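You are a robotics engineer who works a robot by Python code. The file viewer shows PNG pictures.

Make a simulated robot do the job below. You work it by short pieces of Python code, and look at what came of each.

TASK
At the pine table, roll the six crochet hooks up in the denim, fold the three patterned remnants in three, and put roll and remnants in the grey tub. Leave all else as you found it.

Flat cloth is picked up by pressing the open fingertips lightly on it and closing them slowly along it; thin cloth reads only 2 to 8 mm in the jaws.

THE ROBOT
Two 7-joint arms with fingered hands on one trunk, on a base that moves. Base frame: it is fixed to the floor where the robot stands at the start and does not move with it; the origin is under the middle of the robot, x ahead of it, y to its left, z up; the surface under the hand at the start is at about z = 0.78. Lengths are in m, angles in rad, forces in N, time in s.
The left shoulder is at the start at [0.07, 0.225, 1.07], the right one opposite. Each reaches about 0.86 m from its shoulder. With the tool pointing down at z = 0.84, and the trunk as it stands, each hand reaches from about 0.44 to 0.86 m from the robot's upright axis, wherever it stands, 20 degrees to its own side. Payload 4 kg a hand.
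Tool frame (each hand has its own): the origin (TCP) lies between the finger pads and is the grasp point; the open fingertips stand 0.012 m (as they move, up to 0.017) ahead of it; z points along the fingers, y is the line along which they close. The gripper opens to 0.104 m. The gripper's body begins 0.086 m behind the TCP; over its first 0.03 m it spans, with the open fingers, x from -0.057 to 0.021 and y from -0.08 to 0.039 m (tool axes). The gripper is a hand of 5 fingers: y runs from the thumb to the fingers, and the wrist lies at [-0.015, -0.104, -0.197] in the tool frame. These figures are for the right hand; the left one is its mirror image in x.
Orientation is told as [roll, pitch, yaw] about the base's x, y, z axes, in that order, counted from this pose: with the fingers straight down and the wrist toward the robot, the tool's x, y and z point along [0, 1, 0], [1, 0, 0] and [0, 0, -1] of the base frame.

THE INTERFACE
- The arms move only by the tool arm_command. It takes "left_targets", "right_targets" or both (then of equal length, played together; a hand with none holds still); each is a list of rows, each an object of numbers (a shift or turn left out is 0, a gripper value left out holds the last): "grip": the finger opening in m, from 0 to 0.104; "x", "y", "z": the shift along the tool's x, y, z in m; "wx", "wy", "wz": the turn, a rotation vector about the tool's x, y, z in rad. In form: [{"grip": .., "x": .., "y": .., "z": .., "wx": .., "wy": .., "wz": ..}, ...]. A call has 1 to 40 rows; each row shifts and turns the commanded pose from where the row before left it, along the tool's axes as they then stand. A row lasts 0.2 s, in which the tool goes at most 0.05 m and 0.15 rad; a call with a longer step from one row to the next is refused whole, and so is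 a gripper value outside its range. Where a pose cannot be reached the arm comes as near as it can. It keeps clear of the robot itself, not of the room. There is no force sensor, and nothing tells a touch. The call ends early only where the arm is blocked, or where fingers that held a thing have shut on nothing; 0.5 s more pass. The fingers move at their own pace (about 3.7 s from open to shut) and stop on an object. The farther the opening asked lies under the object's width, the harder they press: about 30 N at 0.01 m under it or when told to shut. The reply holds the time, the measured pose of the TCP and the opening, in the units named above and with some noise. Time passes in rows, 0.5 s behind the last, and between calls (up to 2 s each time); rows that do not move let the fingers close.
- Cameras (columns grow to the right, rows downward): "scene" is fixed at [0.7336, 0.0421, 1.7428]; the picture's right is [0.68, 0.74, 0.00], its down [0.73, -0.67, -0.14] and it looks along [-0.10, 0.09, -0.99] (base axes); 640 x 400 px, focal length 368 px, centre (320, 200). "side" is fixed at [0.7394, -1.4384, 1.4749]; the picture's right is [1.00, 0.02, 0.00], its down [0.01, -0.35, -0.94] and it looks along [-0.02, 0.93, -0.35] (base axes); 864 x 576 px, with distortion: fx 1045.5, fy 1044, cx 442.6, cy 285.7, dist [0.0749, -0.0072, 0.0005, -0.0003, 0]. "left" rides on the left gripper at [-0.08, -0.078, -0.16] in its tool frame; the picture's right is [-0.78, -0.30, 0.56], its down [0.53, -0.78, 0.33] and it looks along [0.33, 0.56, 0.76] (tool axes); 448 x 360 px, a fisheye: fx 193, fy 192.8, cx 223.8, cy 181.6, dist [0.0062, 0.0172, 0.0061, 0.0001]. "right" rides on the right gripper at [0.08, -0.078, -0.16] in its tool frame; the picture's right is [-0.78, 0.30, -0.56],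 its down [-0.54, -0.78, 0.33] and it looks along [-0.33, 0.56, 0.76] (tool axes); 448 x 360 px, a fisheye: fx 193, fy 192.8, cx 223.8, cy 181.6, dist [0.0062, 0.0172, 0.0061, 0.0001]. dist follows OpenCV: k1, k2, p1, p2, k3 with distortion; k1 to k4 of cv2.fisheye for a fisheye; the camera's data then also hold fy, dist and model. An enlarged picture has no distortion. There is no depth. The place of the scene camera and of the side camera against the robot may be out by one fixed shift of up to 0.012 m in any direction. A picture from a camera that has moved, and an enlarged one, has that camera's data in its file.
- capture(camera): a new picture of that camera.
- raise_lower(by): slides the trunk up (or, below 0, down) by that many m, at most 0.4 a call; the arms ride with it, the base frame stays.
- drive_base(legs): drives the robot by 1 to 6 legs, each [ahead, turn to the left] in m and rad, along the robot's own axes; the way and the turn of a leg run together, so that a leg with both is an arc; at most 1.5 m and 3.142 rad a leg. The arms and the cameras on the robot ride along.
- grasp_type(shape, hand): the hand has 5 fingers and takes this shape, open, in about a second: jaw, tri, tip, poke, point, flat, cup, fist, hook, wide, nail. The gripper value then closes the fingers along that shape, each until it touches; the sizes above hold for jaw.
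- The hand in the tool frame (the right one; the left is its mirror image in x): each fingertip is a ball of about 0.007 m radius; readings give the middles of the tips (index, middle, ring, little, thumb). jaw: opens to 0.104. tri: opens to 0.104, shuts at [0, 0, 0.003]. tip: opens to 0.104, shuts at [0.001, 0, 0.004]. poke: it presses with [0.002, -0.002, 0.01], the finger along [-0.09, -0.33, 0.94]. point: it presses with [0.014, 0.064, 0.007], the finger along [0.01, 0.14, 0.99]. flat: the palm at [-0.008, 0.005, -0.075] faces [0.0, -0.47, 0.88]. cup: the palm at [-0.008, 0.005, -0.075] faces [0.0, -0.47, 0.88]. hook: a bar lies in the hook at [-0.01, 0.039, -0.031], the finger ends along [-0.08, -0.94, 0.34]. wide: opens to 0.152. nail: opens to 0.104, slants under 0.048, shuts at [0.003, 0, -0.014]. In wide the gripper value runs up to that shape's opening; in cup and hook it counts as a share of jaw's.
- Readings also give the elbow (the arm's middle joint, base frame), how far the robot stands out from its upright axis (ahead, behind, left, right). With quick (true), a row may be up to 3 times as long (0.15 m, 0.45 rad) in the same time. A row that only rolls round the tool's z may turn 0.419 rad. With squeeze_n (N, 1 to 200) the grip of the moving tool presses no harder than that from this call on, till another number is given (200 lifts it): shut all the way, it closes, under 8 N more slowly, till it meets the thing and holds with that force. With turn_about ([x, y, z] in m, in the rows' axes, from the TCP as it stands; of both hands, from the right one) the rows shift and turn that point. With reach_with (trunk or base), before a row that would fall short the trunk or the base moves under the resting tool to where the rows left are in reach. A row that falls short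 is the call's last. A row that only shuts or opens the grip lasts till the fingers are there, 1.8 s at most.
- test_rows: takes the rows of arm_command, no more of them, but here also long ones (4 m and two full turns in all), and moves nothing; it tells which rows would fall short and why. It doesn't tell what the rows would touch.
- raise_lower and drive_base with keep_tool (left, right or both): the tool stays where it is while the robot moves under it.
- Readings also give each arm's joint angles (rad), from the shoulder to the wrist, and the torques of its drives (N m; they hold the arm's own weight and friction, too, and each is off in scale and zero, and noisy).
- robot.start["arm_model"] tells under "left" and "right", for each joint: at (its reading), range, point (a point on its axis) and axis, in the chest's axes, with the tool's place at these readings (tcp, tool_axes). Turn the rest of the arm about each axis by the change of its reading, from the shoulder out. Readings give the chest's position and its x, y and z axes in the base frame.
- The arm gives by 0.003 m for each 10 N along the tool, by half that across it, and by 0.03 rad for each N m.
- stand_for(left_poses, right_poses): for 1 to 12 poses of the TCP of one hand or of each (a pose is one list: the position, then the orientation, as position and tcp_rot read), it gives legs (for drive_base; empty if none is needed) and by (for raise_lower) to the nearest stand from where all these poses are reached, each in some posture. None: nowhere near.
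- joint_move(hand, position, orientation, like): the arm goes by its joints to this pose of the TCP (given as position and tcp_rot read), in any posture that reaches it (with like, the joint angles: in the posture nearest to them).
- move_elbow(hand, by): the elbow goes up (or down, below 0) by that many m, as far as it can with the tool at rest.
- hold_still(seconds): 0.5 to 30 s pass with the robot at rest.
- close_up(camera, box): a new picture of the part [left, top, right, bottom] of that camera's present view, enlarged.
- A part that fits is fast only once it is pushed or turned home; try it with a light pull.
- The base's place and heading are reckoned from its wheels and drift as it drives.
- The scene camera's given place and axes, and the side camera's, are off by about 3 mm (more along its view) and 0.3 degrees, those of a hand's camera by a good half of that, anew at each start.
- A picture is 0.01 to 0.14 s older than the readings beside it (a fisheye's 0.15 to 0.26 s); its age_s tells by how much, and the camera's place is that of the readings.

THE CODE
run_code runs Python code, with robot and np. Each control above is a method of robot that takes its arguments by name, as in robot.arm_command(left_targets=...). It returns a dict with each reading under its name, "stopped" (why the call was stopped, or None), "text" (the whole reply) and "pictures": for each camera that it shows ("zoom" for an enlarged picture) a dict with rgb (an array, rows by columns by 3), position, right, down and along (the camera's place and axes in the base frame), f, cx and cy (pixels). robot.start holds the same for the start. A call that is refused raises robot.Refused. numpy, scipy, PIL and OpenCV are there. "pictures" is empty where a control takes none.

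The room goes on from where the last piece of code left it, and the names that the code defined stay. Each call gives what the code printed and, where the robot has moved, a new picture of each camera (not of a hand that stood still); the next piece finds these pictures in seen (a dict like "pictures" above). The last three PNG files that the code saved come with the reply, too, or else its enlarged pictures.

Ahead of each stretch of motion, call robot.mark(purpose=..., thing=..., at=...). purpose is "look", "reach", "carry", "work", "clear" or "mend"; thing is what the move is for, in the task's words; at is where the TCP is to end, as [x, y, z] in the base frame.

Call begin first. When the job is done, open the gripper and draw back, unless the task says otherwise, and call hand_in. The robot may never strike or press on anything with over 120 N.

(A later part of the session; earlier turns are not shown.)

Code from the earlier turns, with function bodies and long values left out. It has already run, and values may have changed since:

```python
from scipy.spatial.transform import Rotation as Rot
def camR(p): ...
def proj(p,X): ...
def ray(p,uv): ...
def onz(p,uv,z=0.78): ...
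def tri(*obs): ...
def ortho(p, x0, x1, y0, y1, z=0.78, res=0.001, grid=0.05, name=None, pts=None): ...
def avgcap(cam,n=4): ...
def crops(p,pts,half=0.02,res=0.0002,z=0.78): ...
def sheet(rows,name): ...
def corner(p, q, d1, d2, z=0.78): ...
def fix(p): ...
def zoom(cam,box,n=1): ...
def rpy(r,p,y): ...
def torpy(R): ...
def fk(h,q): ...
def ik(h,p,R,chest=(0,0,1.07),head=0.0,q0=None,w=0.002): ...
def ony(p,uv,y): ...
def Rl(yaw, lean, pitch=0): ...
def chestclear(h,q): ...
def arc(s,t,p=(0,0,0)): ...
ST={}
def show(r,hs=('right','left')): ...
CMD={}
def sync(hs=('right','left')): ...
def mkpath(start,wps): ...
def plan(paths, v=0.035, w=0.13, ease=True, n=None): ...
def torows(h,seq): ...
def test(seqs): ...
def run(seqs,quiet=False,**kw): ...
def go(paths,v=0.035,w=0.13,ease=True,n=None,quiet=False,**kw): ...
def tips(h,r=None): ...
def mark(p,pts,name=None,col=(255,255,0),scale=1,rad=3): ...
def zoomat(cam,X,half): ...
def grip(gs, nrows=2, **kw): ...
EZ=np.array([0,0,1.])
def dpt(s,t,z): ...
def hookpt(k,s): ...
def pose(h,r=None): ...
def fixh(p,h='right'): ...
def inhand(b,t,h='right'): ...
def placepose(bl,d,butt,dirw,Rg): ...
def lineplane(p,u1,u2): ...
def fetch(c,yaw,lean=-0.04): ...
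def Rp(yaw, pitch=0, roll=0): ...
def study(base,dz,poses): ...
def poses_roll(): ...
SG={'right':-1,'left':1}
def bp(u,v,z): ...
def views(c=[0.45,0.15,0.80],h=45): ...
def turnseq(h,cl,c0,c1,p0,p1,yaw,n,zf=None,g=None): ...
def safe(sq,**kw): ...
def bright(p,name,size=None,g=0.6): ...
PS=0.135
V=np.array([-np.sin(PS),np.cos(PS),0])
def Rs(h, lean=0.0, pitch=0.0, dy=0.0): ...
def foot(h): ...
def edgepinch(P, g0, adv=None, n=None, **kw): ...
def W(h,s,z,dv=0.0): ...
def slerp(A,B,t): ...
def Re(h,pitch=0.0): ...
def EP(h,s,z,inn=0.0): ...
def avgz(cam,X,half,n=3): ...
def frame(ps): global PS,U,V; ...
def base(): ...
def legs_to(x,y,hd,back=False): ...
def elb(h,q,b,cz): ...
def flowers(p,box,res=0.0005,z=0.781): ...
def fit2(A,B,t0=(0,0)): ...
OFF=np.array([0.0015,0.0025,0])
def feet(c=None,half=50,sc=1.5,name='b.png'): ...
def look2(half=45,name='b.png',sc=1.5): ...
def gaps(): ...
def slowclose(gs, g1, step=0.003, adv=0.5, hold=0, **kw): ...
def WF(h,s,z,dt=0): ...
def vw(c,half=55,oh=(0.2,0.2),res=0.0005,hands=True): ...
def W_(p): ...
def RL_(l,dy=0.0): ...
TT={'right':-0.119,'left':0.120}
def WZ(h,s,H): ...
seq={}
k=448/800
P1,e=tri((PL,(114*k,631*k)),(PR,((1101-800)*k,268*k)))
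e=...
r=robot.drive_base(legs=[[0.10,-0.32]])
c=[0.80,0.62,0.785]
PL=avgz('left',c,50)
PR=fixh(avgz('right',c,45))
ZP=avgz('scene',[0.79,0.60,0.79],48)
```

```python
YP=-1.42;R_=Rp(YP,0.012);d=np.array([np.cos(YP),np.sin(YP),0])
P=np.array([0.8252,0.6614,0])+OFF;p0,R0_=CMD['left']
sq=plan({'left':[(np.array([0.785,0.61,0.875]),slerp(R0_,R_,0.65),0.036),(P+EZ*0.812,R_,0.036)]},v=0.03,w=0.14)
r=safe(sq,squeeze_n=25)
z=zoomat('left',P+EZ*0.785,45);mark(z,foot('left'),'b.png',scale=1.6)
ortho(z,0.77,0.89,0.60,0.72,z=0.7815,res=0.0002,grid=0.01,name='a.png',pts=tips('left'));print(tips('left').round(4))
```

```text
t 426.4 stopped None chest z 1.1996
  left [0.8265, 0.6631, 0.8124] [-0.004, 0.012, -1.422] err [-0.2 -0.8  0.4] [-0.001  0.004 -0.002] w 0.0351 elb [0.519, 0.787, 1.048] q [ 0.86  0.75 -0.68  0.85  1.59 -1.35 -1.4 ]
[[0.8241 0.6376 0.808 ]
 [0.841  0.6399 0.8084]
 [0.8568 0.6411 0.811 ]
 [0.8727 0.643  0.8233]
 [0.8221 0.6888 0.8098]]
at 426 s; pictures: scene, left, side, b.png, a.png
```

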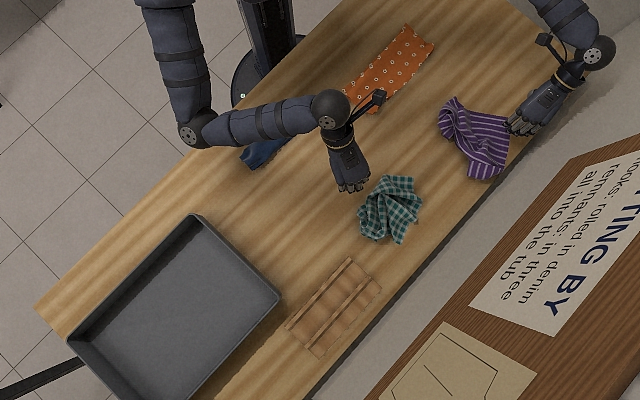

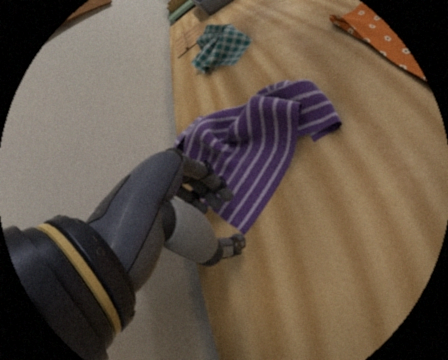

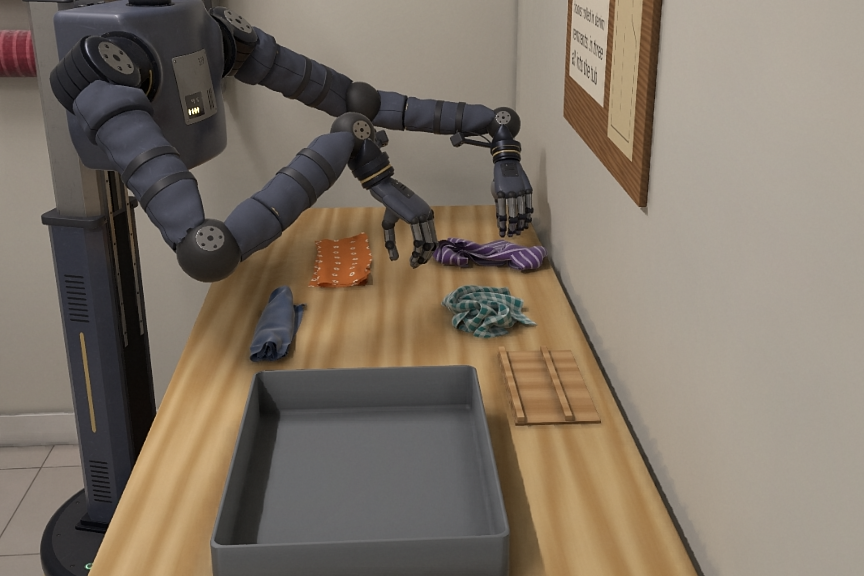

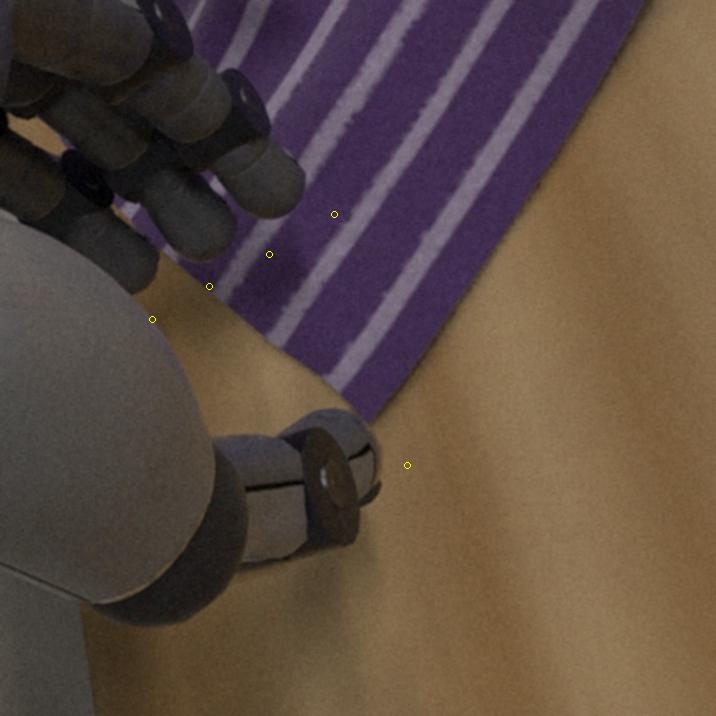

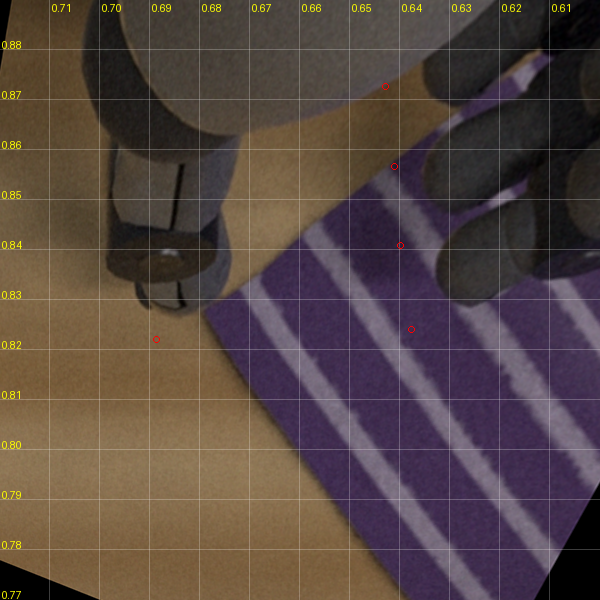

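```python
P=P+np.array([0.002,0.001,0])
r=safe(plan({'left':[(P+EZ*0.797,R_,0.036),(P+EZ*0.788,R_,0.036)]},v=[0.01,0.0045]))
r=slowclose({'left':0.036},0.018);print(r['left_fingertips'])
z=zoomat('left',P+EZ*0.785,36);bright(z,'b.png',(700,700),0.7)
```

```text
t 427.4 stopped None chest z 1.1997
  left [0.8292, 0.6636, 0.7924] [0.0, 0.009, -1.421] err [ 0.5 -1.3  4.4] [-0.003 -0.    -0.001] w 0.0354 elb [0.524, 0.775, 1.043] q [ 0.86  0.71 -0.67  0.76  1.59 -1.33 -1.47]
t 429.1 stopped None chest z 1.1996
  left [0.8301, 0.6566, 0.7912] [0.0, 0.012, -1.421] err [0.  0.6 3.2] [ 0.     0.    -0.001] w 0.0162 elb [0.524, 0.772, 1.042] q [ 0.86  0.7  -0.68  0.76  1.58 -1.32 -1.45]
[[-0.0066, 0.0111, 0.003], [0.0108, 0.0142, 0.0031], [0.0275, 0.0159, 0.0013], [0.0431, 0.0173, -0.0124], [-0.0003, -0.0138, 0.0017]]
at 430 s; pictures: scene, left, side, b.png
```

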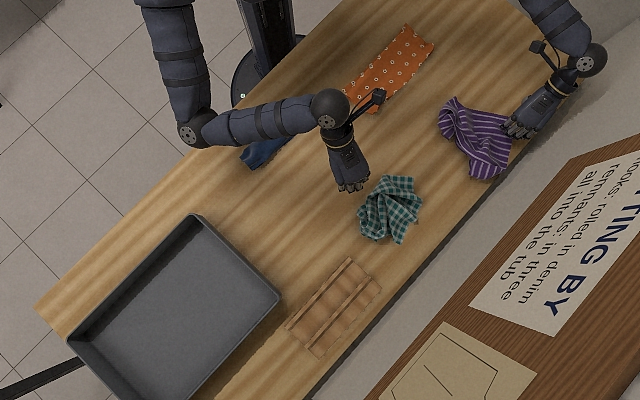

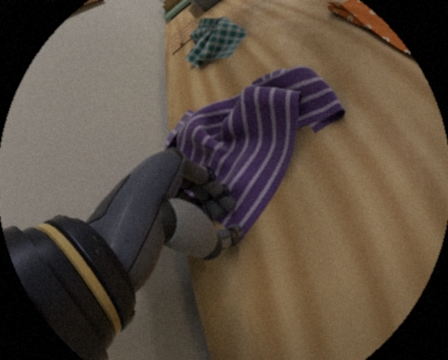

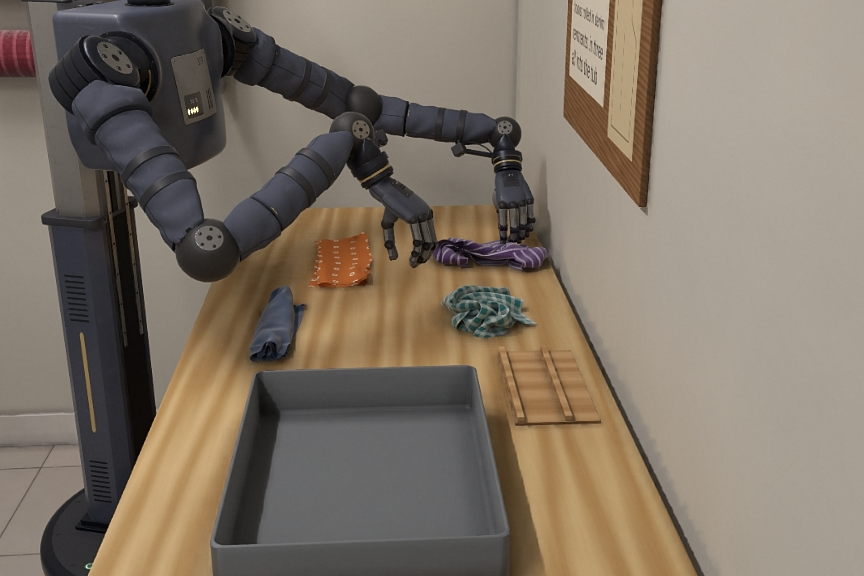

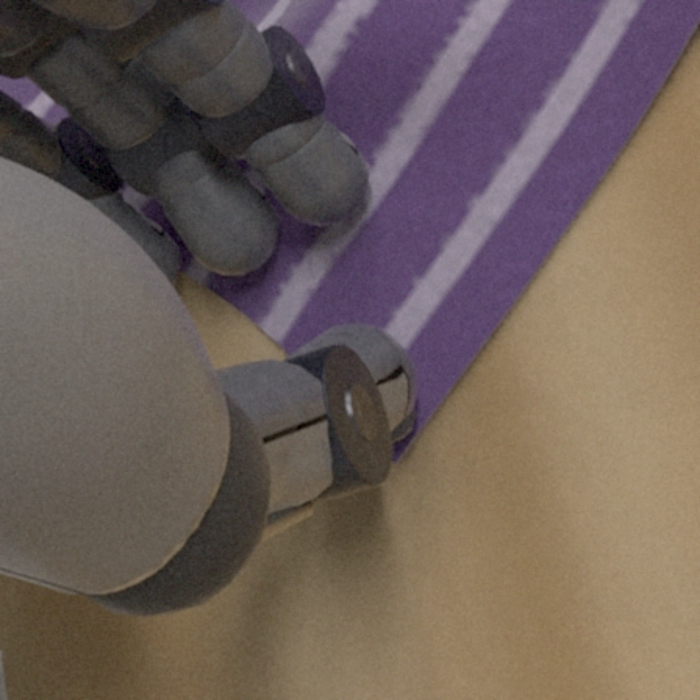

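```python
robot.mark(purpose='mend',thing='purple striped remnant',at=[0.833,0.635,0.789])
p0=CMD['left'][0]*[1,1,0];R_=Rp(YP,0.002);P=p0+d*0.0225
seq=[(p0+EZ*0.794,R_,0.018),(p0+EZ*0.799,R_,0.018)]+[(p0+d*0.0225*t+EZ*z,R_,0.06) for t,z in [(0.1,0.80),(0.25,0.80),(0.4,0.80),(0.55,0.80),(0.7,0.80),(0.85,0.80),(1,0.799),(1,0.797),(1,0.793),(1,0.7885)]]
r=safe({'left':seq});print(r['left_fingertips'])
z0=zoomat('left',P+EZ*0.785,45)
r=slowclose({'left':0.06},0.036,adv=0.3);print(r['left_fingertips'])
z=zoomat('left',P+EZ*0.785,45);sheet([[bright(z0,None,(700,700),0.7),bright(z,None,(700,700),0.7)]],'b.png')
```

```text
t 432.4 stopped None chest z 1.1997
  left [0.8341, 0.6329, 0.7921] [-0.002, -0.005, -1.421] err [ 0.7 -0.9  3.6] [-0.007  0.001 -0.001] w 0.0586 elb [0.529, 0.762, 1.039] q [ 0.87  0.66 -0.67  0.77  1.56 -1.31 -1.43]
[[-0.0058, 0.0367, 0.0042], [0.0105, 0.0371, 0.0038], [0.0283, 0.0366, -0.0002], [0.0412, 0.0404, -0.0116], [0.0002, -0.0377, 0.0025]]
t 437.1 stopped None chest z 1.1996
  left [0.8358, 0.6256, 0.7924] [-0.002, 0.0, -1.421] err [ 1.3 -1.   3.9] [-0.002  0.002 -0.001] w 0.0362 elb [0.53, 0.758, 1.038] q [ 0.87  0.65 -0.68  0.77  1.55 -1.3  -1.41]
[[-0.0067, 0.0252, 0.0037], [0.0107, 0.0252, 0.0044], [0.0271, 0.0245, 0.0], [0.0434, 0.0267, -0.0112], [-0.0002, -0.0268, 0.0027]]
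at 437 s; pictures: scene, left, side, b.png
```

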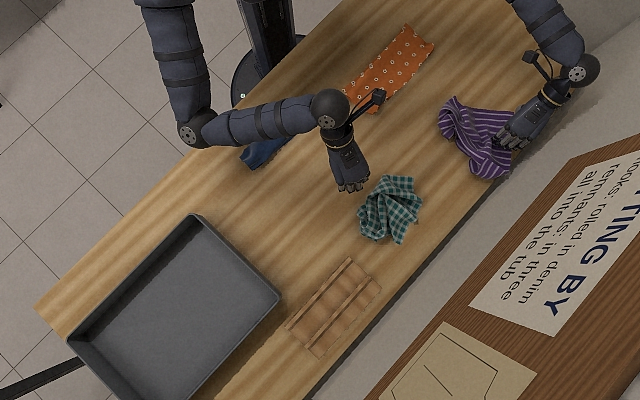

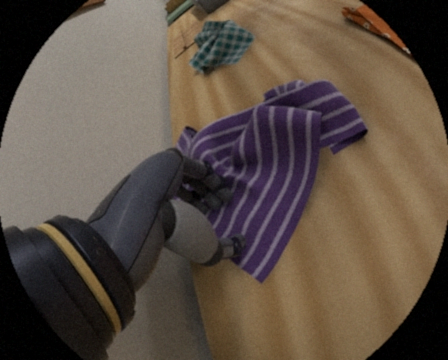

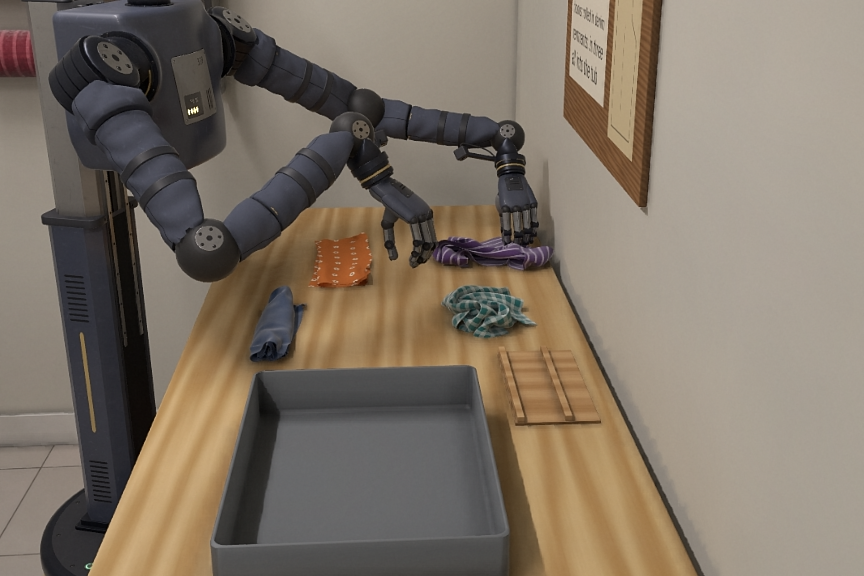

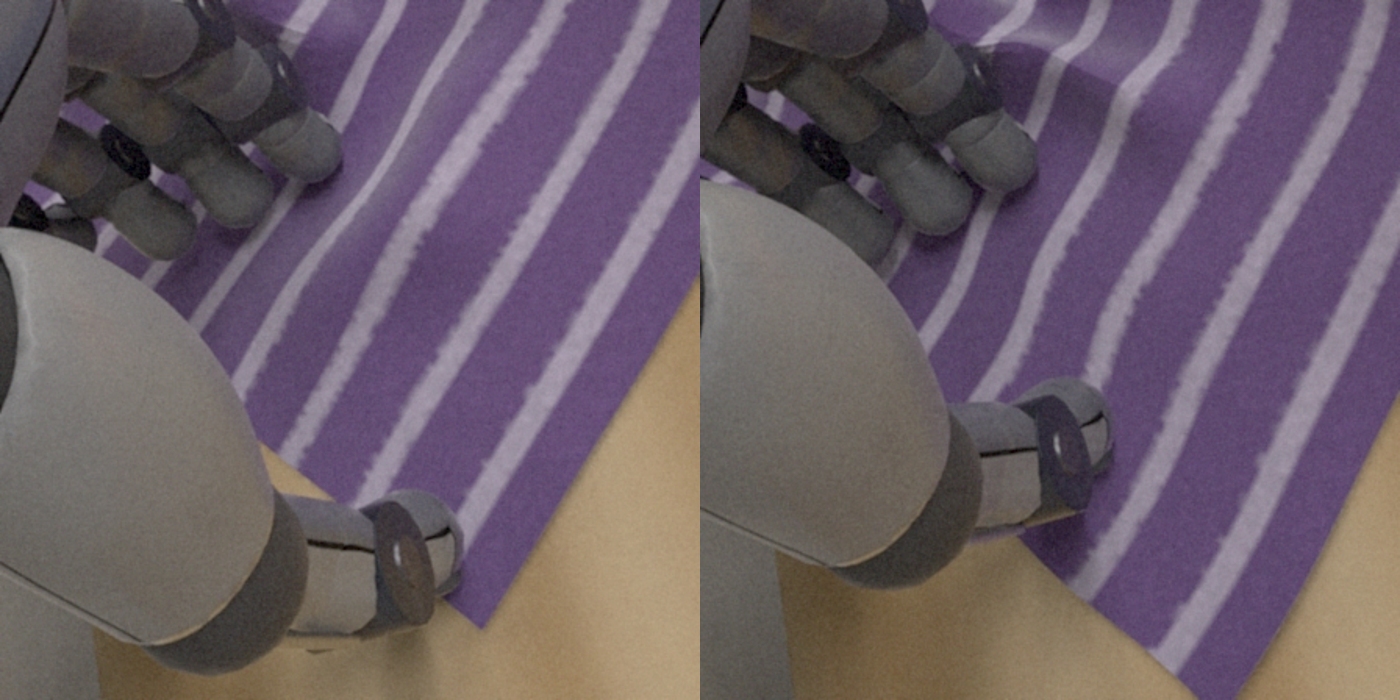

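```python
p0=CMD['left'][0].copy()
seq=[(p0,Rp(YP,-0.03),0.036)]+[(p0+d*0.3*(0.036-g),Rp(YP,-0.0015/(g+0.014)),g) for g in [0.033,0.030,0.027,0.024,0.021,0.018]]
r=safe({'left':seq});print(r['left_fingertips'])
z=zoomat('left',P+EZ*0.785,45);bright(z,'b.png',(700,700),0.7)
```

```text
t 439.1 stopped None chest z 1.1996
  left [0.8356, 0.621, 0.7905] [0.005, -0.049, -1.419] err [ 0.3 -0.3  2. ] [-0.001 -0.005  0.001] w 0.0151 elb [0.527, 0.759, 1.034] q [ 0.85  0.65 -0.65  0.77  1.58 -1.29 -1.44]
[[-0.0057, 0.0095, 0.0015], [0.0102, 0.0139, 0.0025], [0.0276, 0.0118, 0.0], [0.043, 0.0127, -0.0112], [-0.0013, -0.0053, 0.0002]]
at 439 s; pictures: scene, left, side, b.png
```

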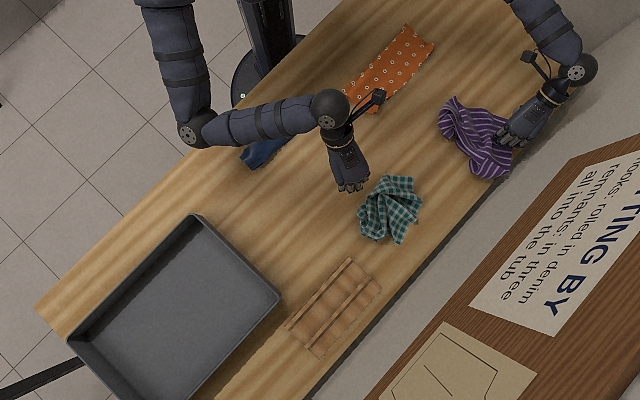

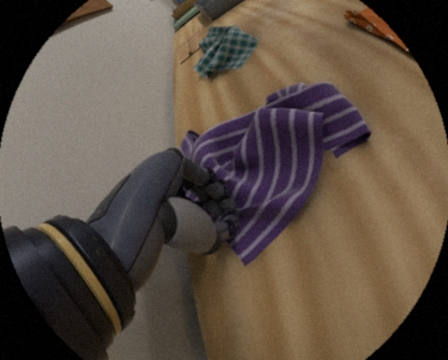

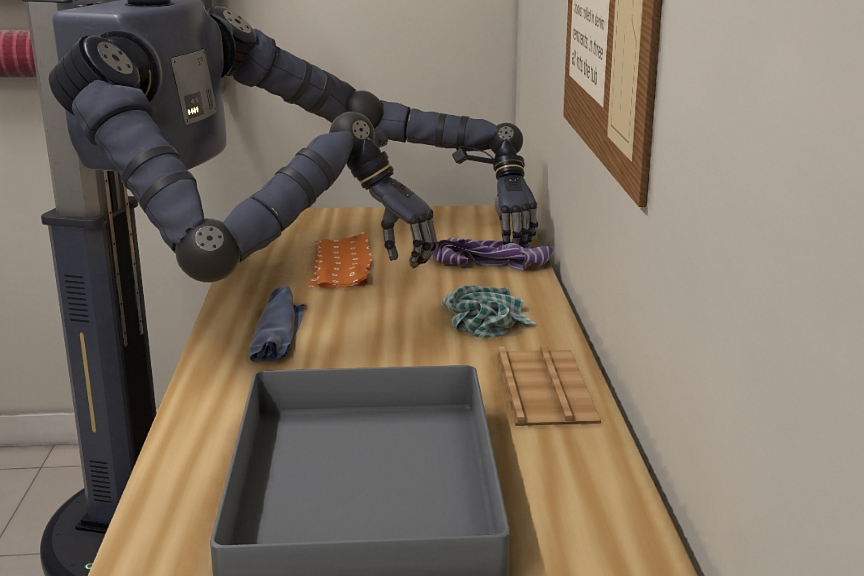

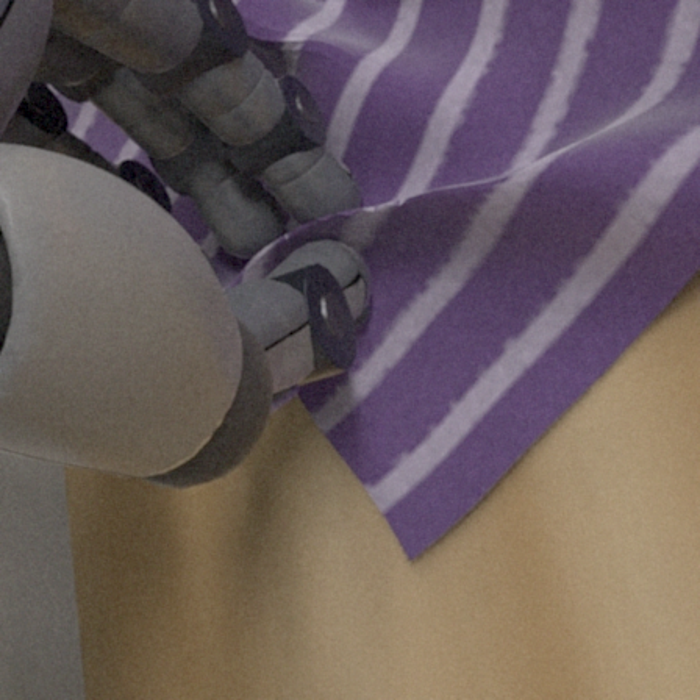

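```python
p0,R_=CMD['left']
r=safe({'left':[(p0+EZ*0.0005*i,R_,g) for i,g in enumerate([0.013,0.008,0.003,0.0,0.0])]},squeeze_n=25);gaps()
robot.mark(purpose='work',thing='purple striped remnant',at=[0.69,0.52,1.21])
sq=plan({'left':[(np.array([0.826,0.618,0.83]),Rp(YP,-0.05),0.0),(np.array([0.775,0.58,0.99]),Rp(-1.1,-0.35),0.0),(np.array([0.69,0.52,1.21]),Rp(-0.7,-0.9),0.0)]},v=[0.015,0.04,0.04],w=0.12)
r=safe(sq);gaps()
```

```text
t 441.2 stopped None chest z 1.1996
  left [0.8361, 0.6206, 0.7917] [0.005, -0.049, -1.419] err [ 0.8 -0.7  1.2] [-0.001 -0.005  0.001] w 0.0041 elb [0.527, 0.759, 1.034] q [ 0.85  0.65 -0.65  0.77  1.58 -1.29 -1.44]
right i-t 0.0412 m-t 0.0421 w 0.0261
left i-t 0.0152 m-t 0.0172 w 0.0041
t 445.1 stopped None chest z 1.1993
  left [0.6897, 0.5202, 1.21] [0.005, -0.899, -0.703] err [-0.3  0.2  0. ] [ 0.003 -0.001  0.001] w 0.0029 elb [0.4, 0.914, 1.106] q [ 0.34  1.24  0.02  2.42  0.87 -0.66  0.67]
right i-t 0.0412 m-t 0.0421 w 0.0261
left i-t 0.0141 m-t 0.0124 w 0.0029
at 445 s; pictures: scene, left, side
```

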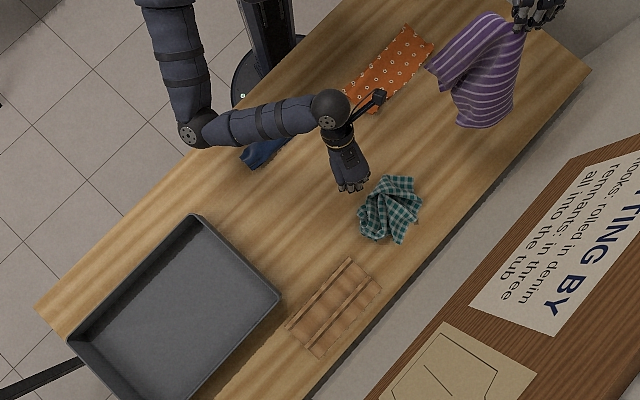

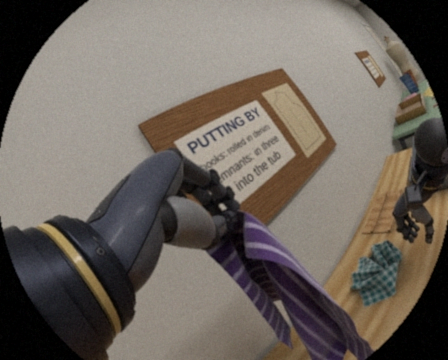

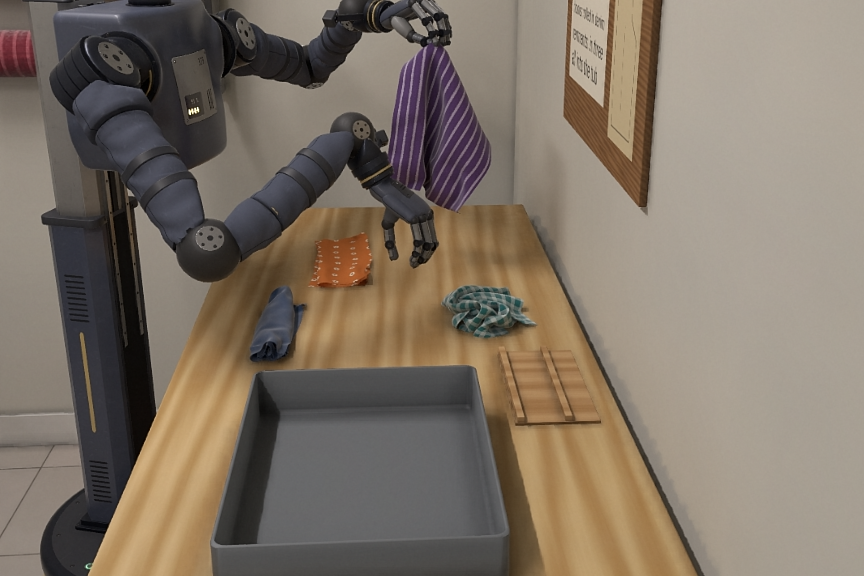

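```python
def hang(c,hs=(105,90,115,110)):
    a=W_(avgz('side',c,hs[0],2));b=W_(avgz('scene',c,hs[1],2));l=avgz('left',c,hs[2],2);rr=fixh(avgz('right',c,hs[3],2))
    sheet([[bright(a,None,(864,576),0.8),bright(b,None,(864,540),0.7)],[bright(l,None,(672,672),0.6),bright(rr,None,(672,672),0.6)]],'a.png')
    return a,b,l,rr
HA=hang([0.69,0.51,1.04])
```

```text
at 450 s; pictures: a.png
```

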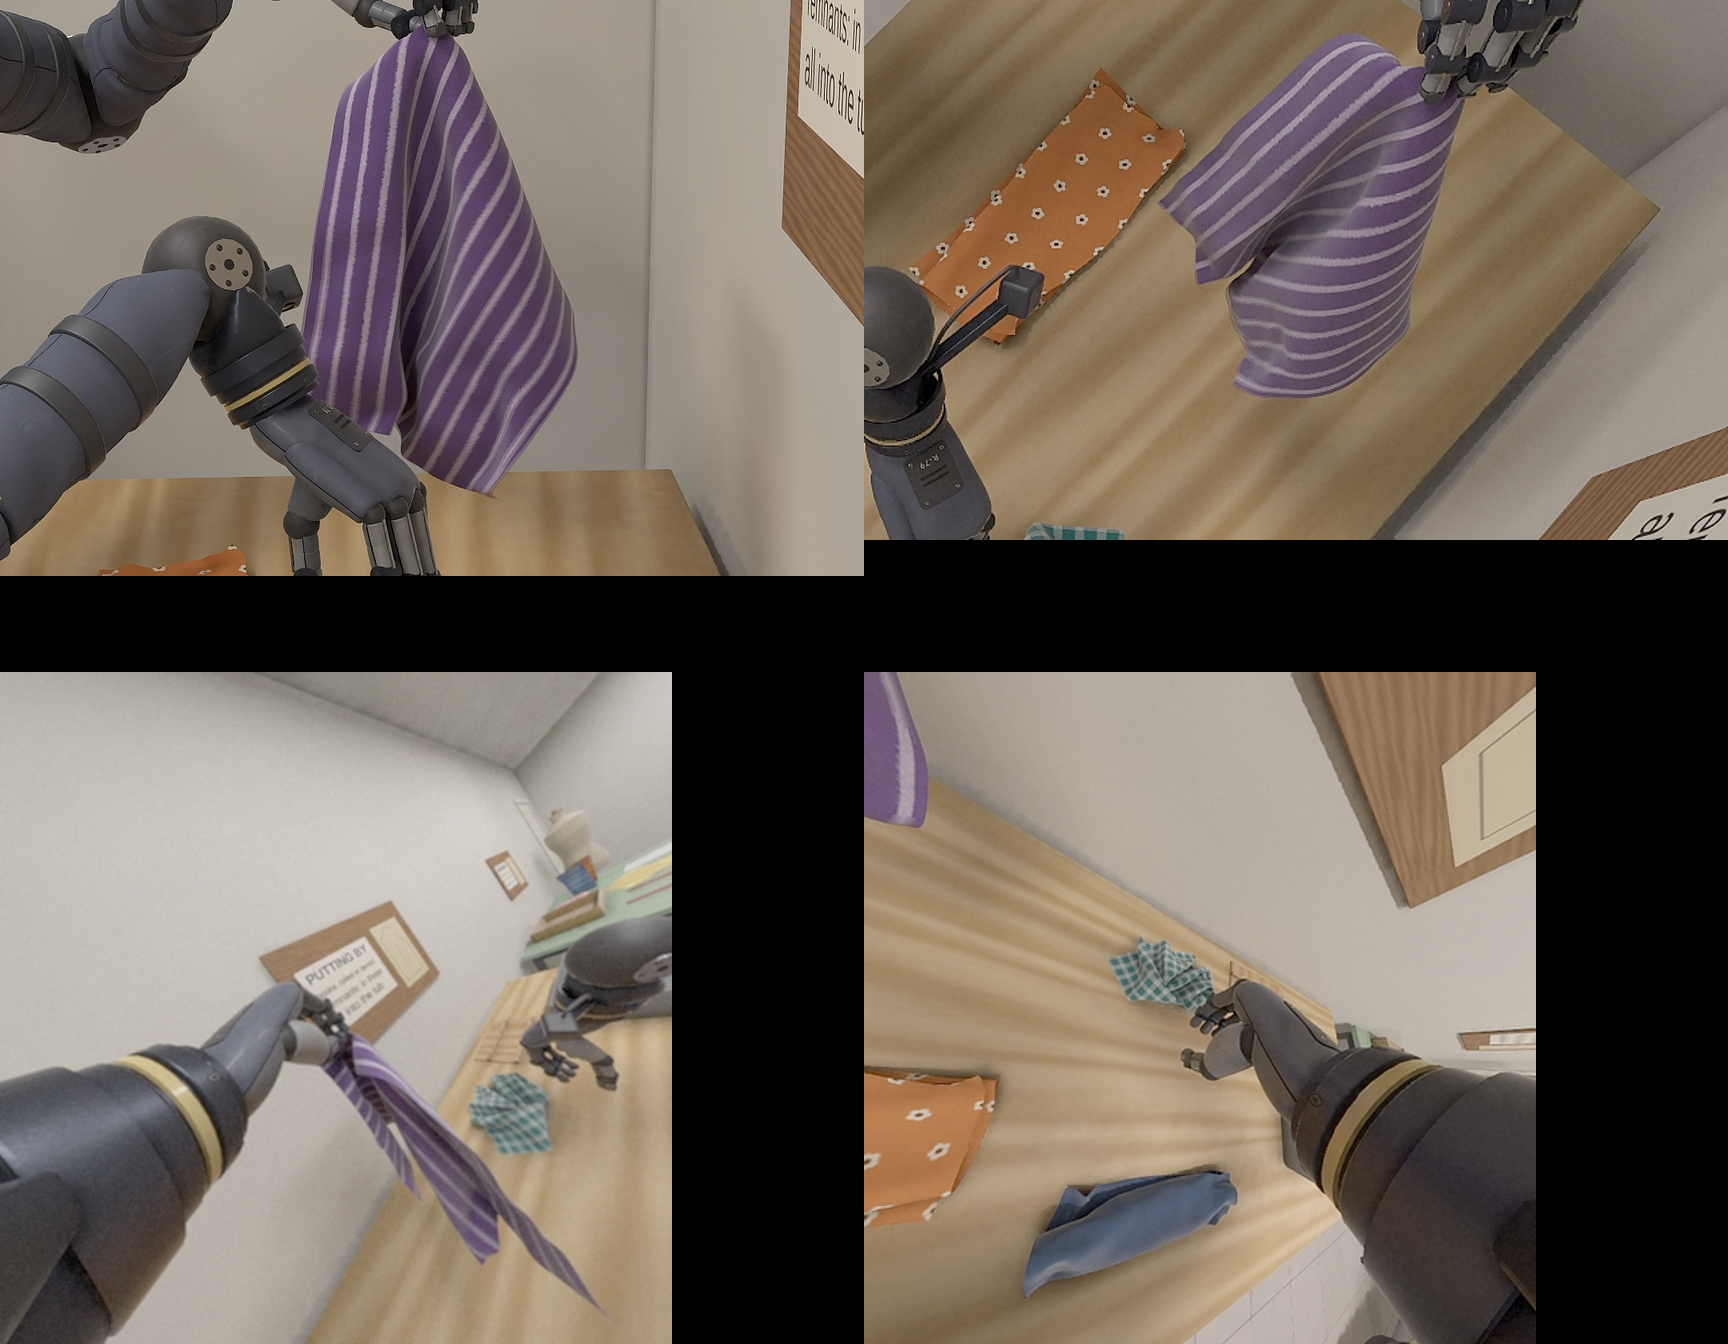

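```python
a,b,l,rr=HA
P4,e=tri((b,(296/1.35,203/1.35)),(l,(604/1.5,641/1.5)));print('P4',P4.round(4),e)
P3,e=tri((a,(493,497)),(b,(371/1.35,383/1.35)),(l,(485/1.5,590/1.5)));print('P3',P3.round(4),e)
print('bend',tri((a,(390,434)),(b,(334/1.35,283/1.35))))
T=pose('left')[0];print(np.linalg.norm(P4-T),np.linalg.norm(P3-T))
s1=W_(avgz('side',P4-OFF,30,2));s2=W_(avgz('scene',P4-OFF,30,2));s3=avgz('left',P4,40,2);s4=avgz('left',[0.69,0.54,0.98],60,2)
sheet([[mark(s1,[P4]),mark(s2,[P4],scale=1.35)],[mark(s3,[P4],scale=1.5),mark(s4,[P4,P3],scale=1.5)]],'a.png')
```

```text
P4 [0.593  0.5094 0.9541] [0.0035, 0.0035]
P3 [0.7222 0.5229 0.8628] [0.0262, 0.0251, 0.0298]
bend (array([0.661 , 0.4945, 0.9411]), [0.0015, 0.0015])
0.2738007458564164 0.3487685005719657
at 450 s; pictures: a.png
```

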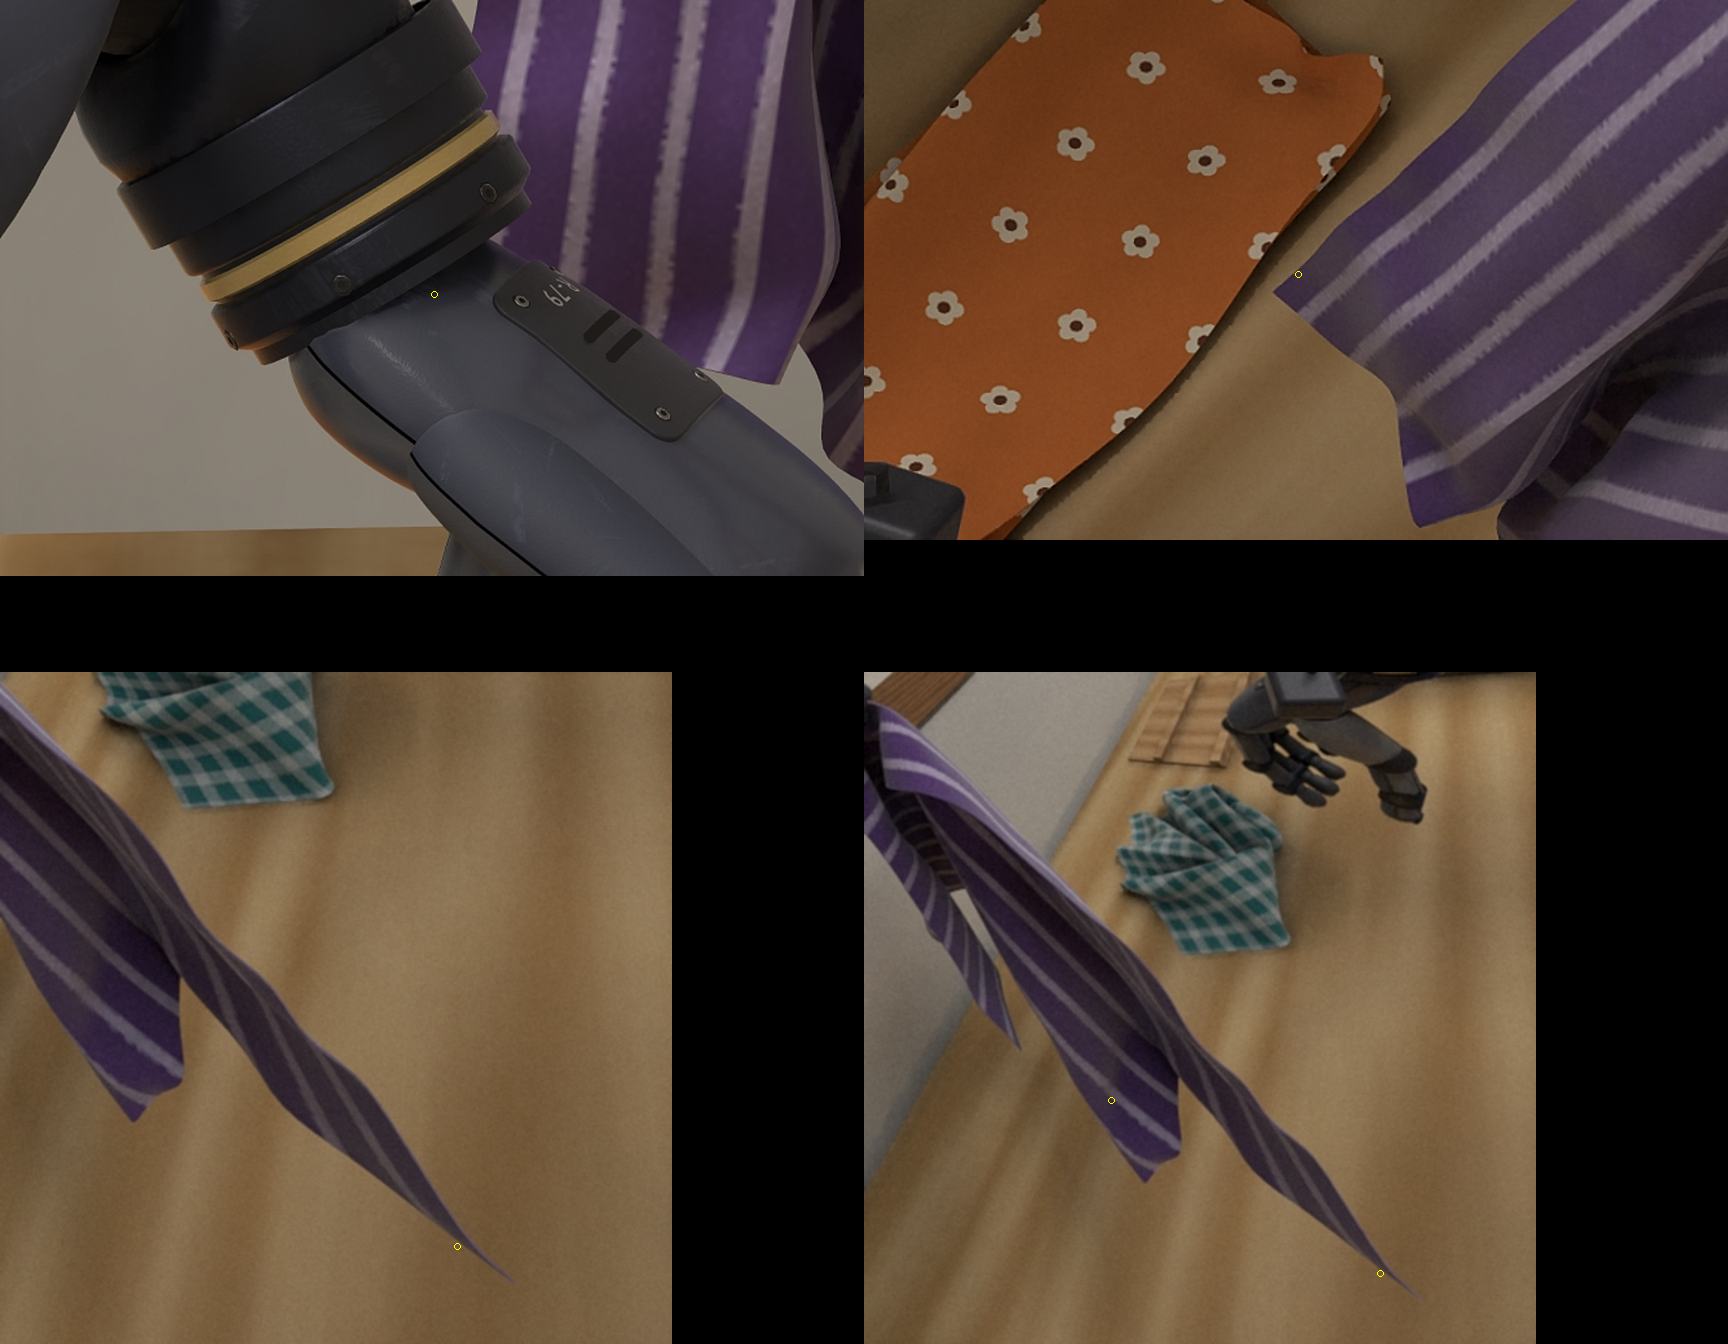

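```python
P4,e=tri((s2,(410/1.35,291/1.35)),(s3,(516/1.5,612/1.5)));print(P4.round(4),e)
def Rh(h,a,up=0.0,tw=0.0):
    # hand level, fingers along heading a, index on top; up tips the fingers up
    z=np.array([np.cos(a)*np.cos(up),np.sin(a)*np.cos(up),np.sin(up)]);u=np.array([-np.cos(a)*np.sin(up),-np.sin(a)*np.sin(up),np.cos(up)])
    x=u*(-SG[h]);return np.stack([x,np.cross(z,x),z],1)@Rot.from_euler('z',tw).as_matrix()
robot.mark(purpose='reach',thing='purple striped remnant',at=[0.66,0.385,0.965])
RR=Rh('right',0.9,0.1);p0,R0_=CMD['right']
paths={'left':[(np.array([0.69,0.495,1.21]),Rp(-0.15,-0.9),0.0),(np.array([0.69,0.475,1.21]),Rp(0.4,-0.9),0.0)],
       'right':[(np.array([0.615,0.25,0.935]),slerp(R0_,RR,0.5),0.05),(np.array([0.605,0.315,0.96]),RR,0.05)]}
sq=plan(paths,v=0.03,w=0.12);print(len(sq['left']));r=safe(sq)
```

```text
[0.5893 0.5058 0.945 ] [0.0017, 0.0017]
16
left hand would fall short: row 4, 5, 6, 7, 8, 9, 10, 11, 12, 13, 14, 15 (row 4: joint 4 at its end (1 is at the shoulder); short by 0.003 m and 0.07 rad; another posture of the arm reaches the last pose; with reach_with the robot looks for a place from which the rows are in reach)
left fingertips at the last pose, as now bent (base frame): [[0.701, 0.471, 1.214], [0.692, 0.488, 1.214], [0.683, 0.501, 1.212], [0.669, 0.511, 1.222], [0.69, 0.475, 1.209]]
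right fingertips at the last pose, as now bent (base frame): [[0.623, 0.304, 0.966], [0.624, 0.306, 0.949], [0.623, 0.303, 0.932], [0.617, 0.295, 0.916], [0.59, 0.33, 0.96]]
Traceback (most recent call last):
  File "code149", line 10, in <module>
    sq=plan(paths,v=0.03,w=0.12);print(len(sq['left']));r=safe(sq)
                                                          ~~~~^^^^
  File "code70", line 4, in safe
    if not t.startswith('every'): print(t);raise RuntimeError('not in reach')
                                           ^^^^^^^^^^^^^^^^^^^^^^^^^^^^^^^^^^
RuntimeError: not in reach
at 450 s; pictures: scene, side
```

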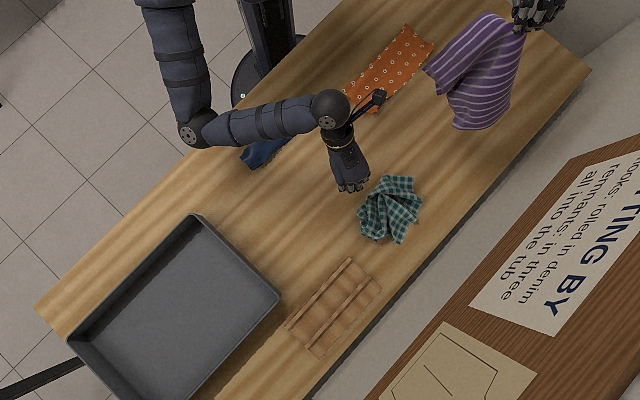

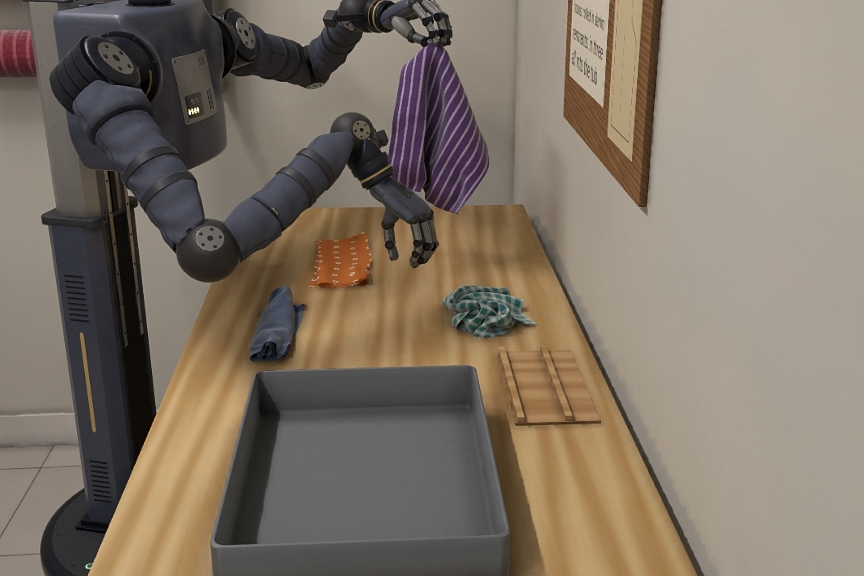

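```python
paths={'left':[(np.array([0.72,0.48,1.21]),Rp(-0.15,-0.88),0.0),(np.array([0.73,0.44,1.21]),Rp(0.4,-0.85),0.0)],
       'right':[(np.array([0.635,0.235,0.935]),slerp(R0_,RR,0.5),0.05),(np.array([0.645,0.28,0.955]),RR,0.05)]}
sq=plan(paths,v=0.03,w=0.12);r=safe(sq)
c=np.array([0.70,0.35,0.96])
```

```text
t 453.7 stopped None chest z 1.1996
  left [0.7304, 0.4393, 1.2092] [-0.002, -0.848, 0.403] err [ 0.4 -0.7 -0.8] [-0.002  0.001  0.001] w 0.0026 elb [0.551, 0.568, 1.024] q [ 0.97  0.07 -0.75  2.07 -0.82 -2.01  0.6 ]
  right [0.645, 0.2794, 0.9548] [1.667, 0.0, -0.672] err [ 0.  -0.6 -0.2] [-0.003  0.002 -0.001] w 0.0499 elb [0.14, 0.135, 0.874] q [-0.12  0.19 -0.37  1.97  0.52 -0.15  1.25]
at 454 s; pictures: scene, right, left, side
```

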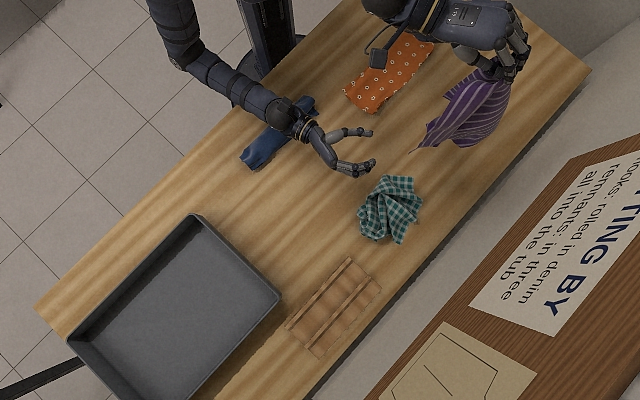

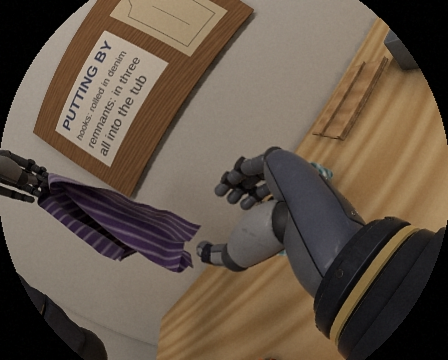

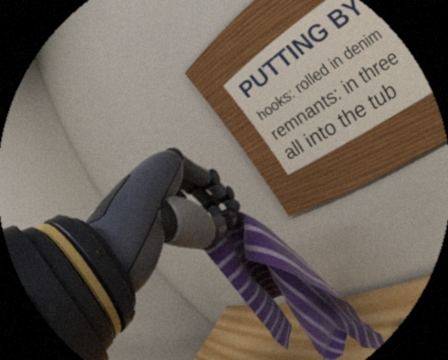

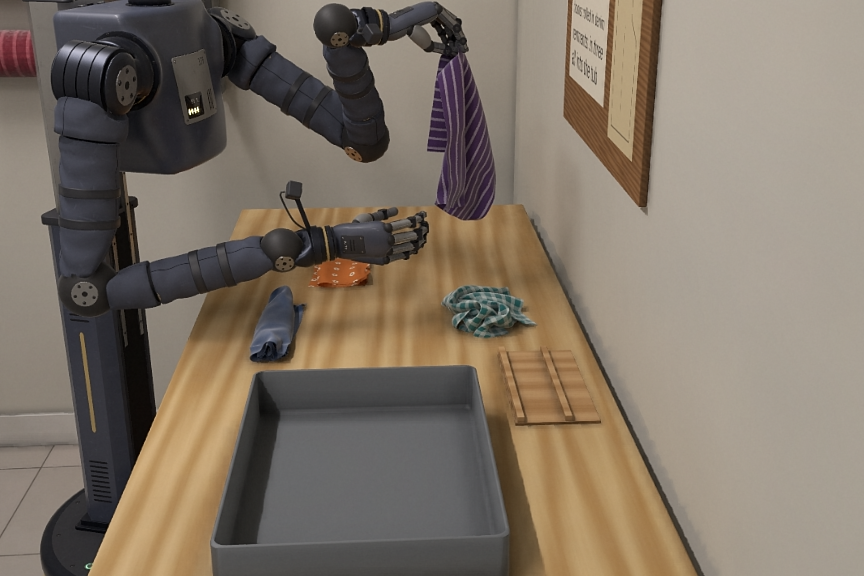

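```python
HA=hang(c,(36,40,50,60))
```

```text
at 456 s; pictures: a.png
```

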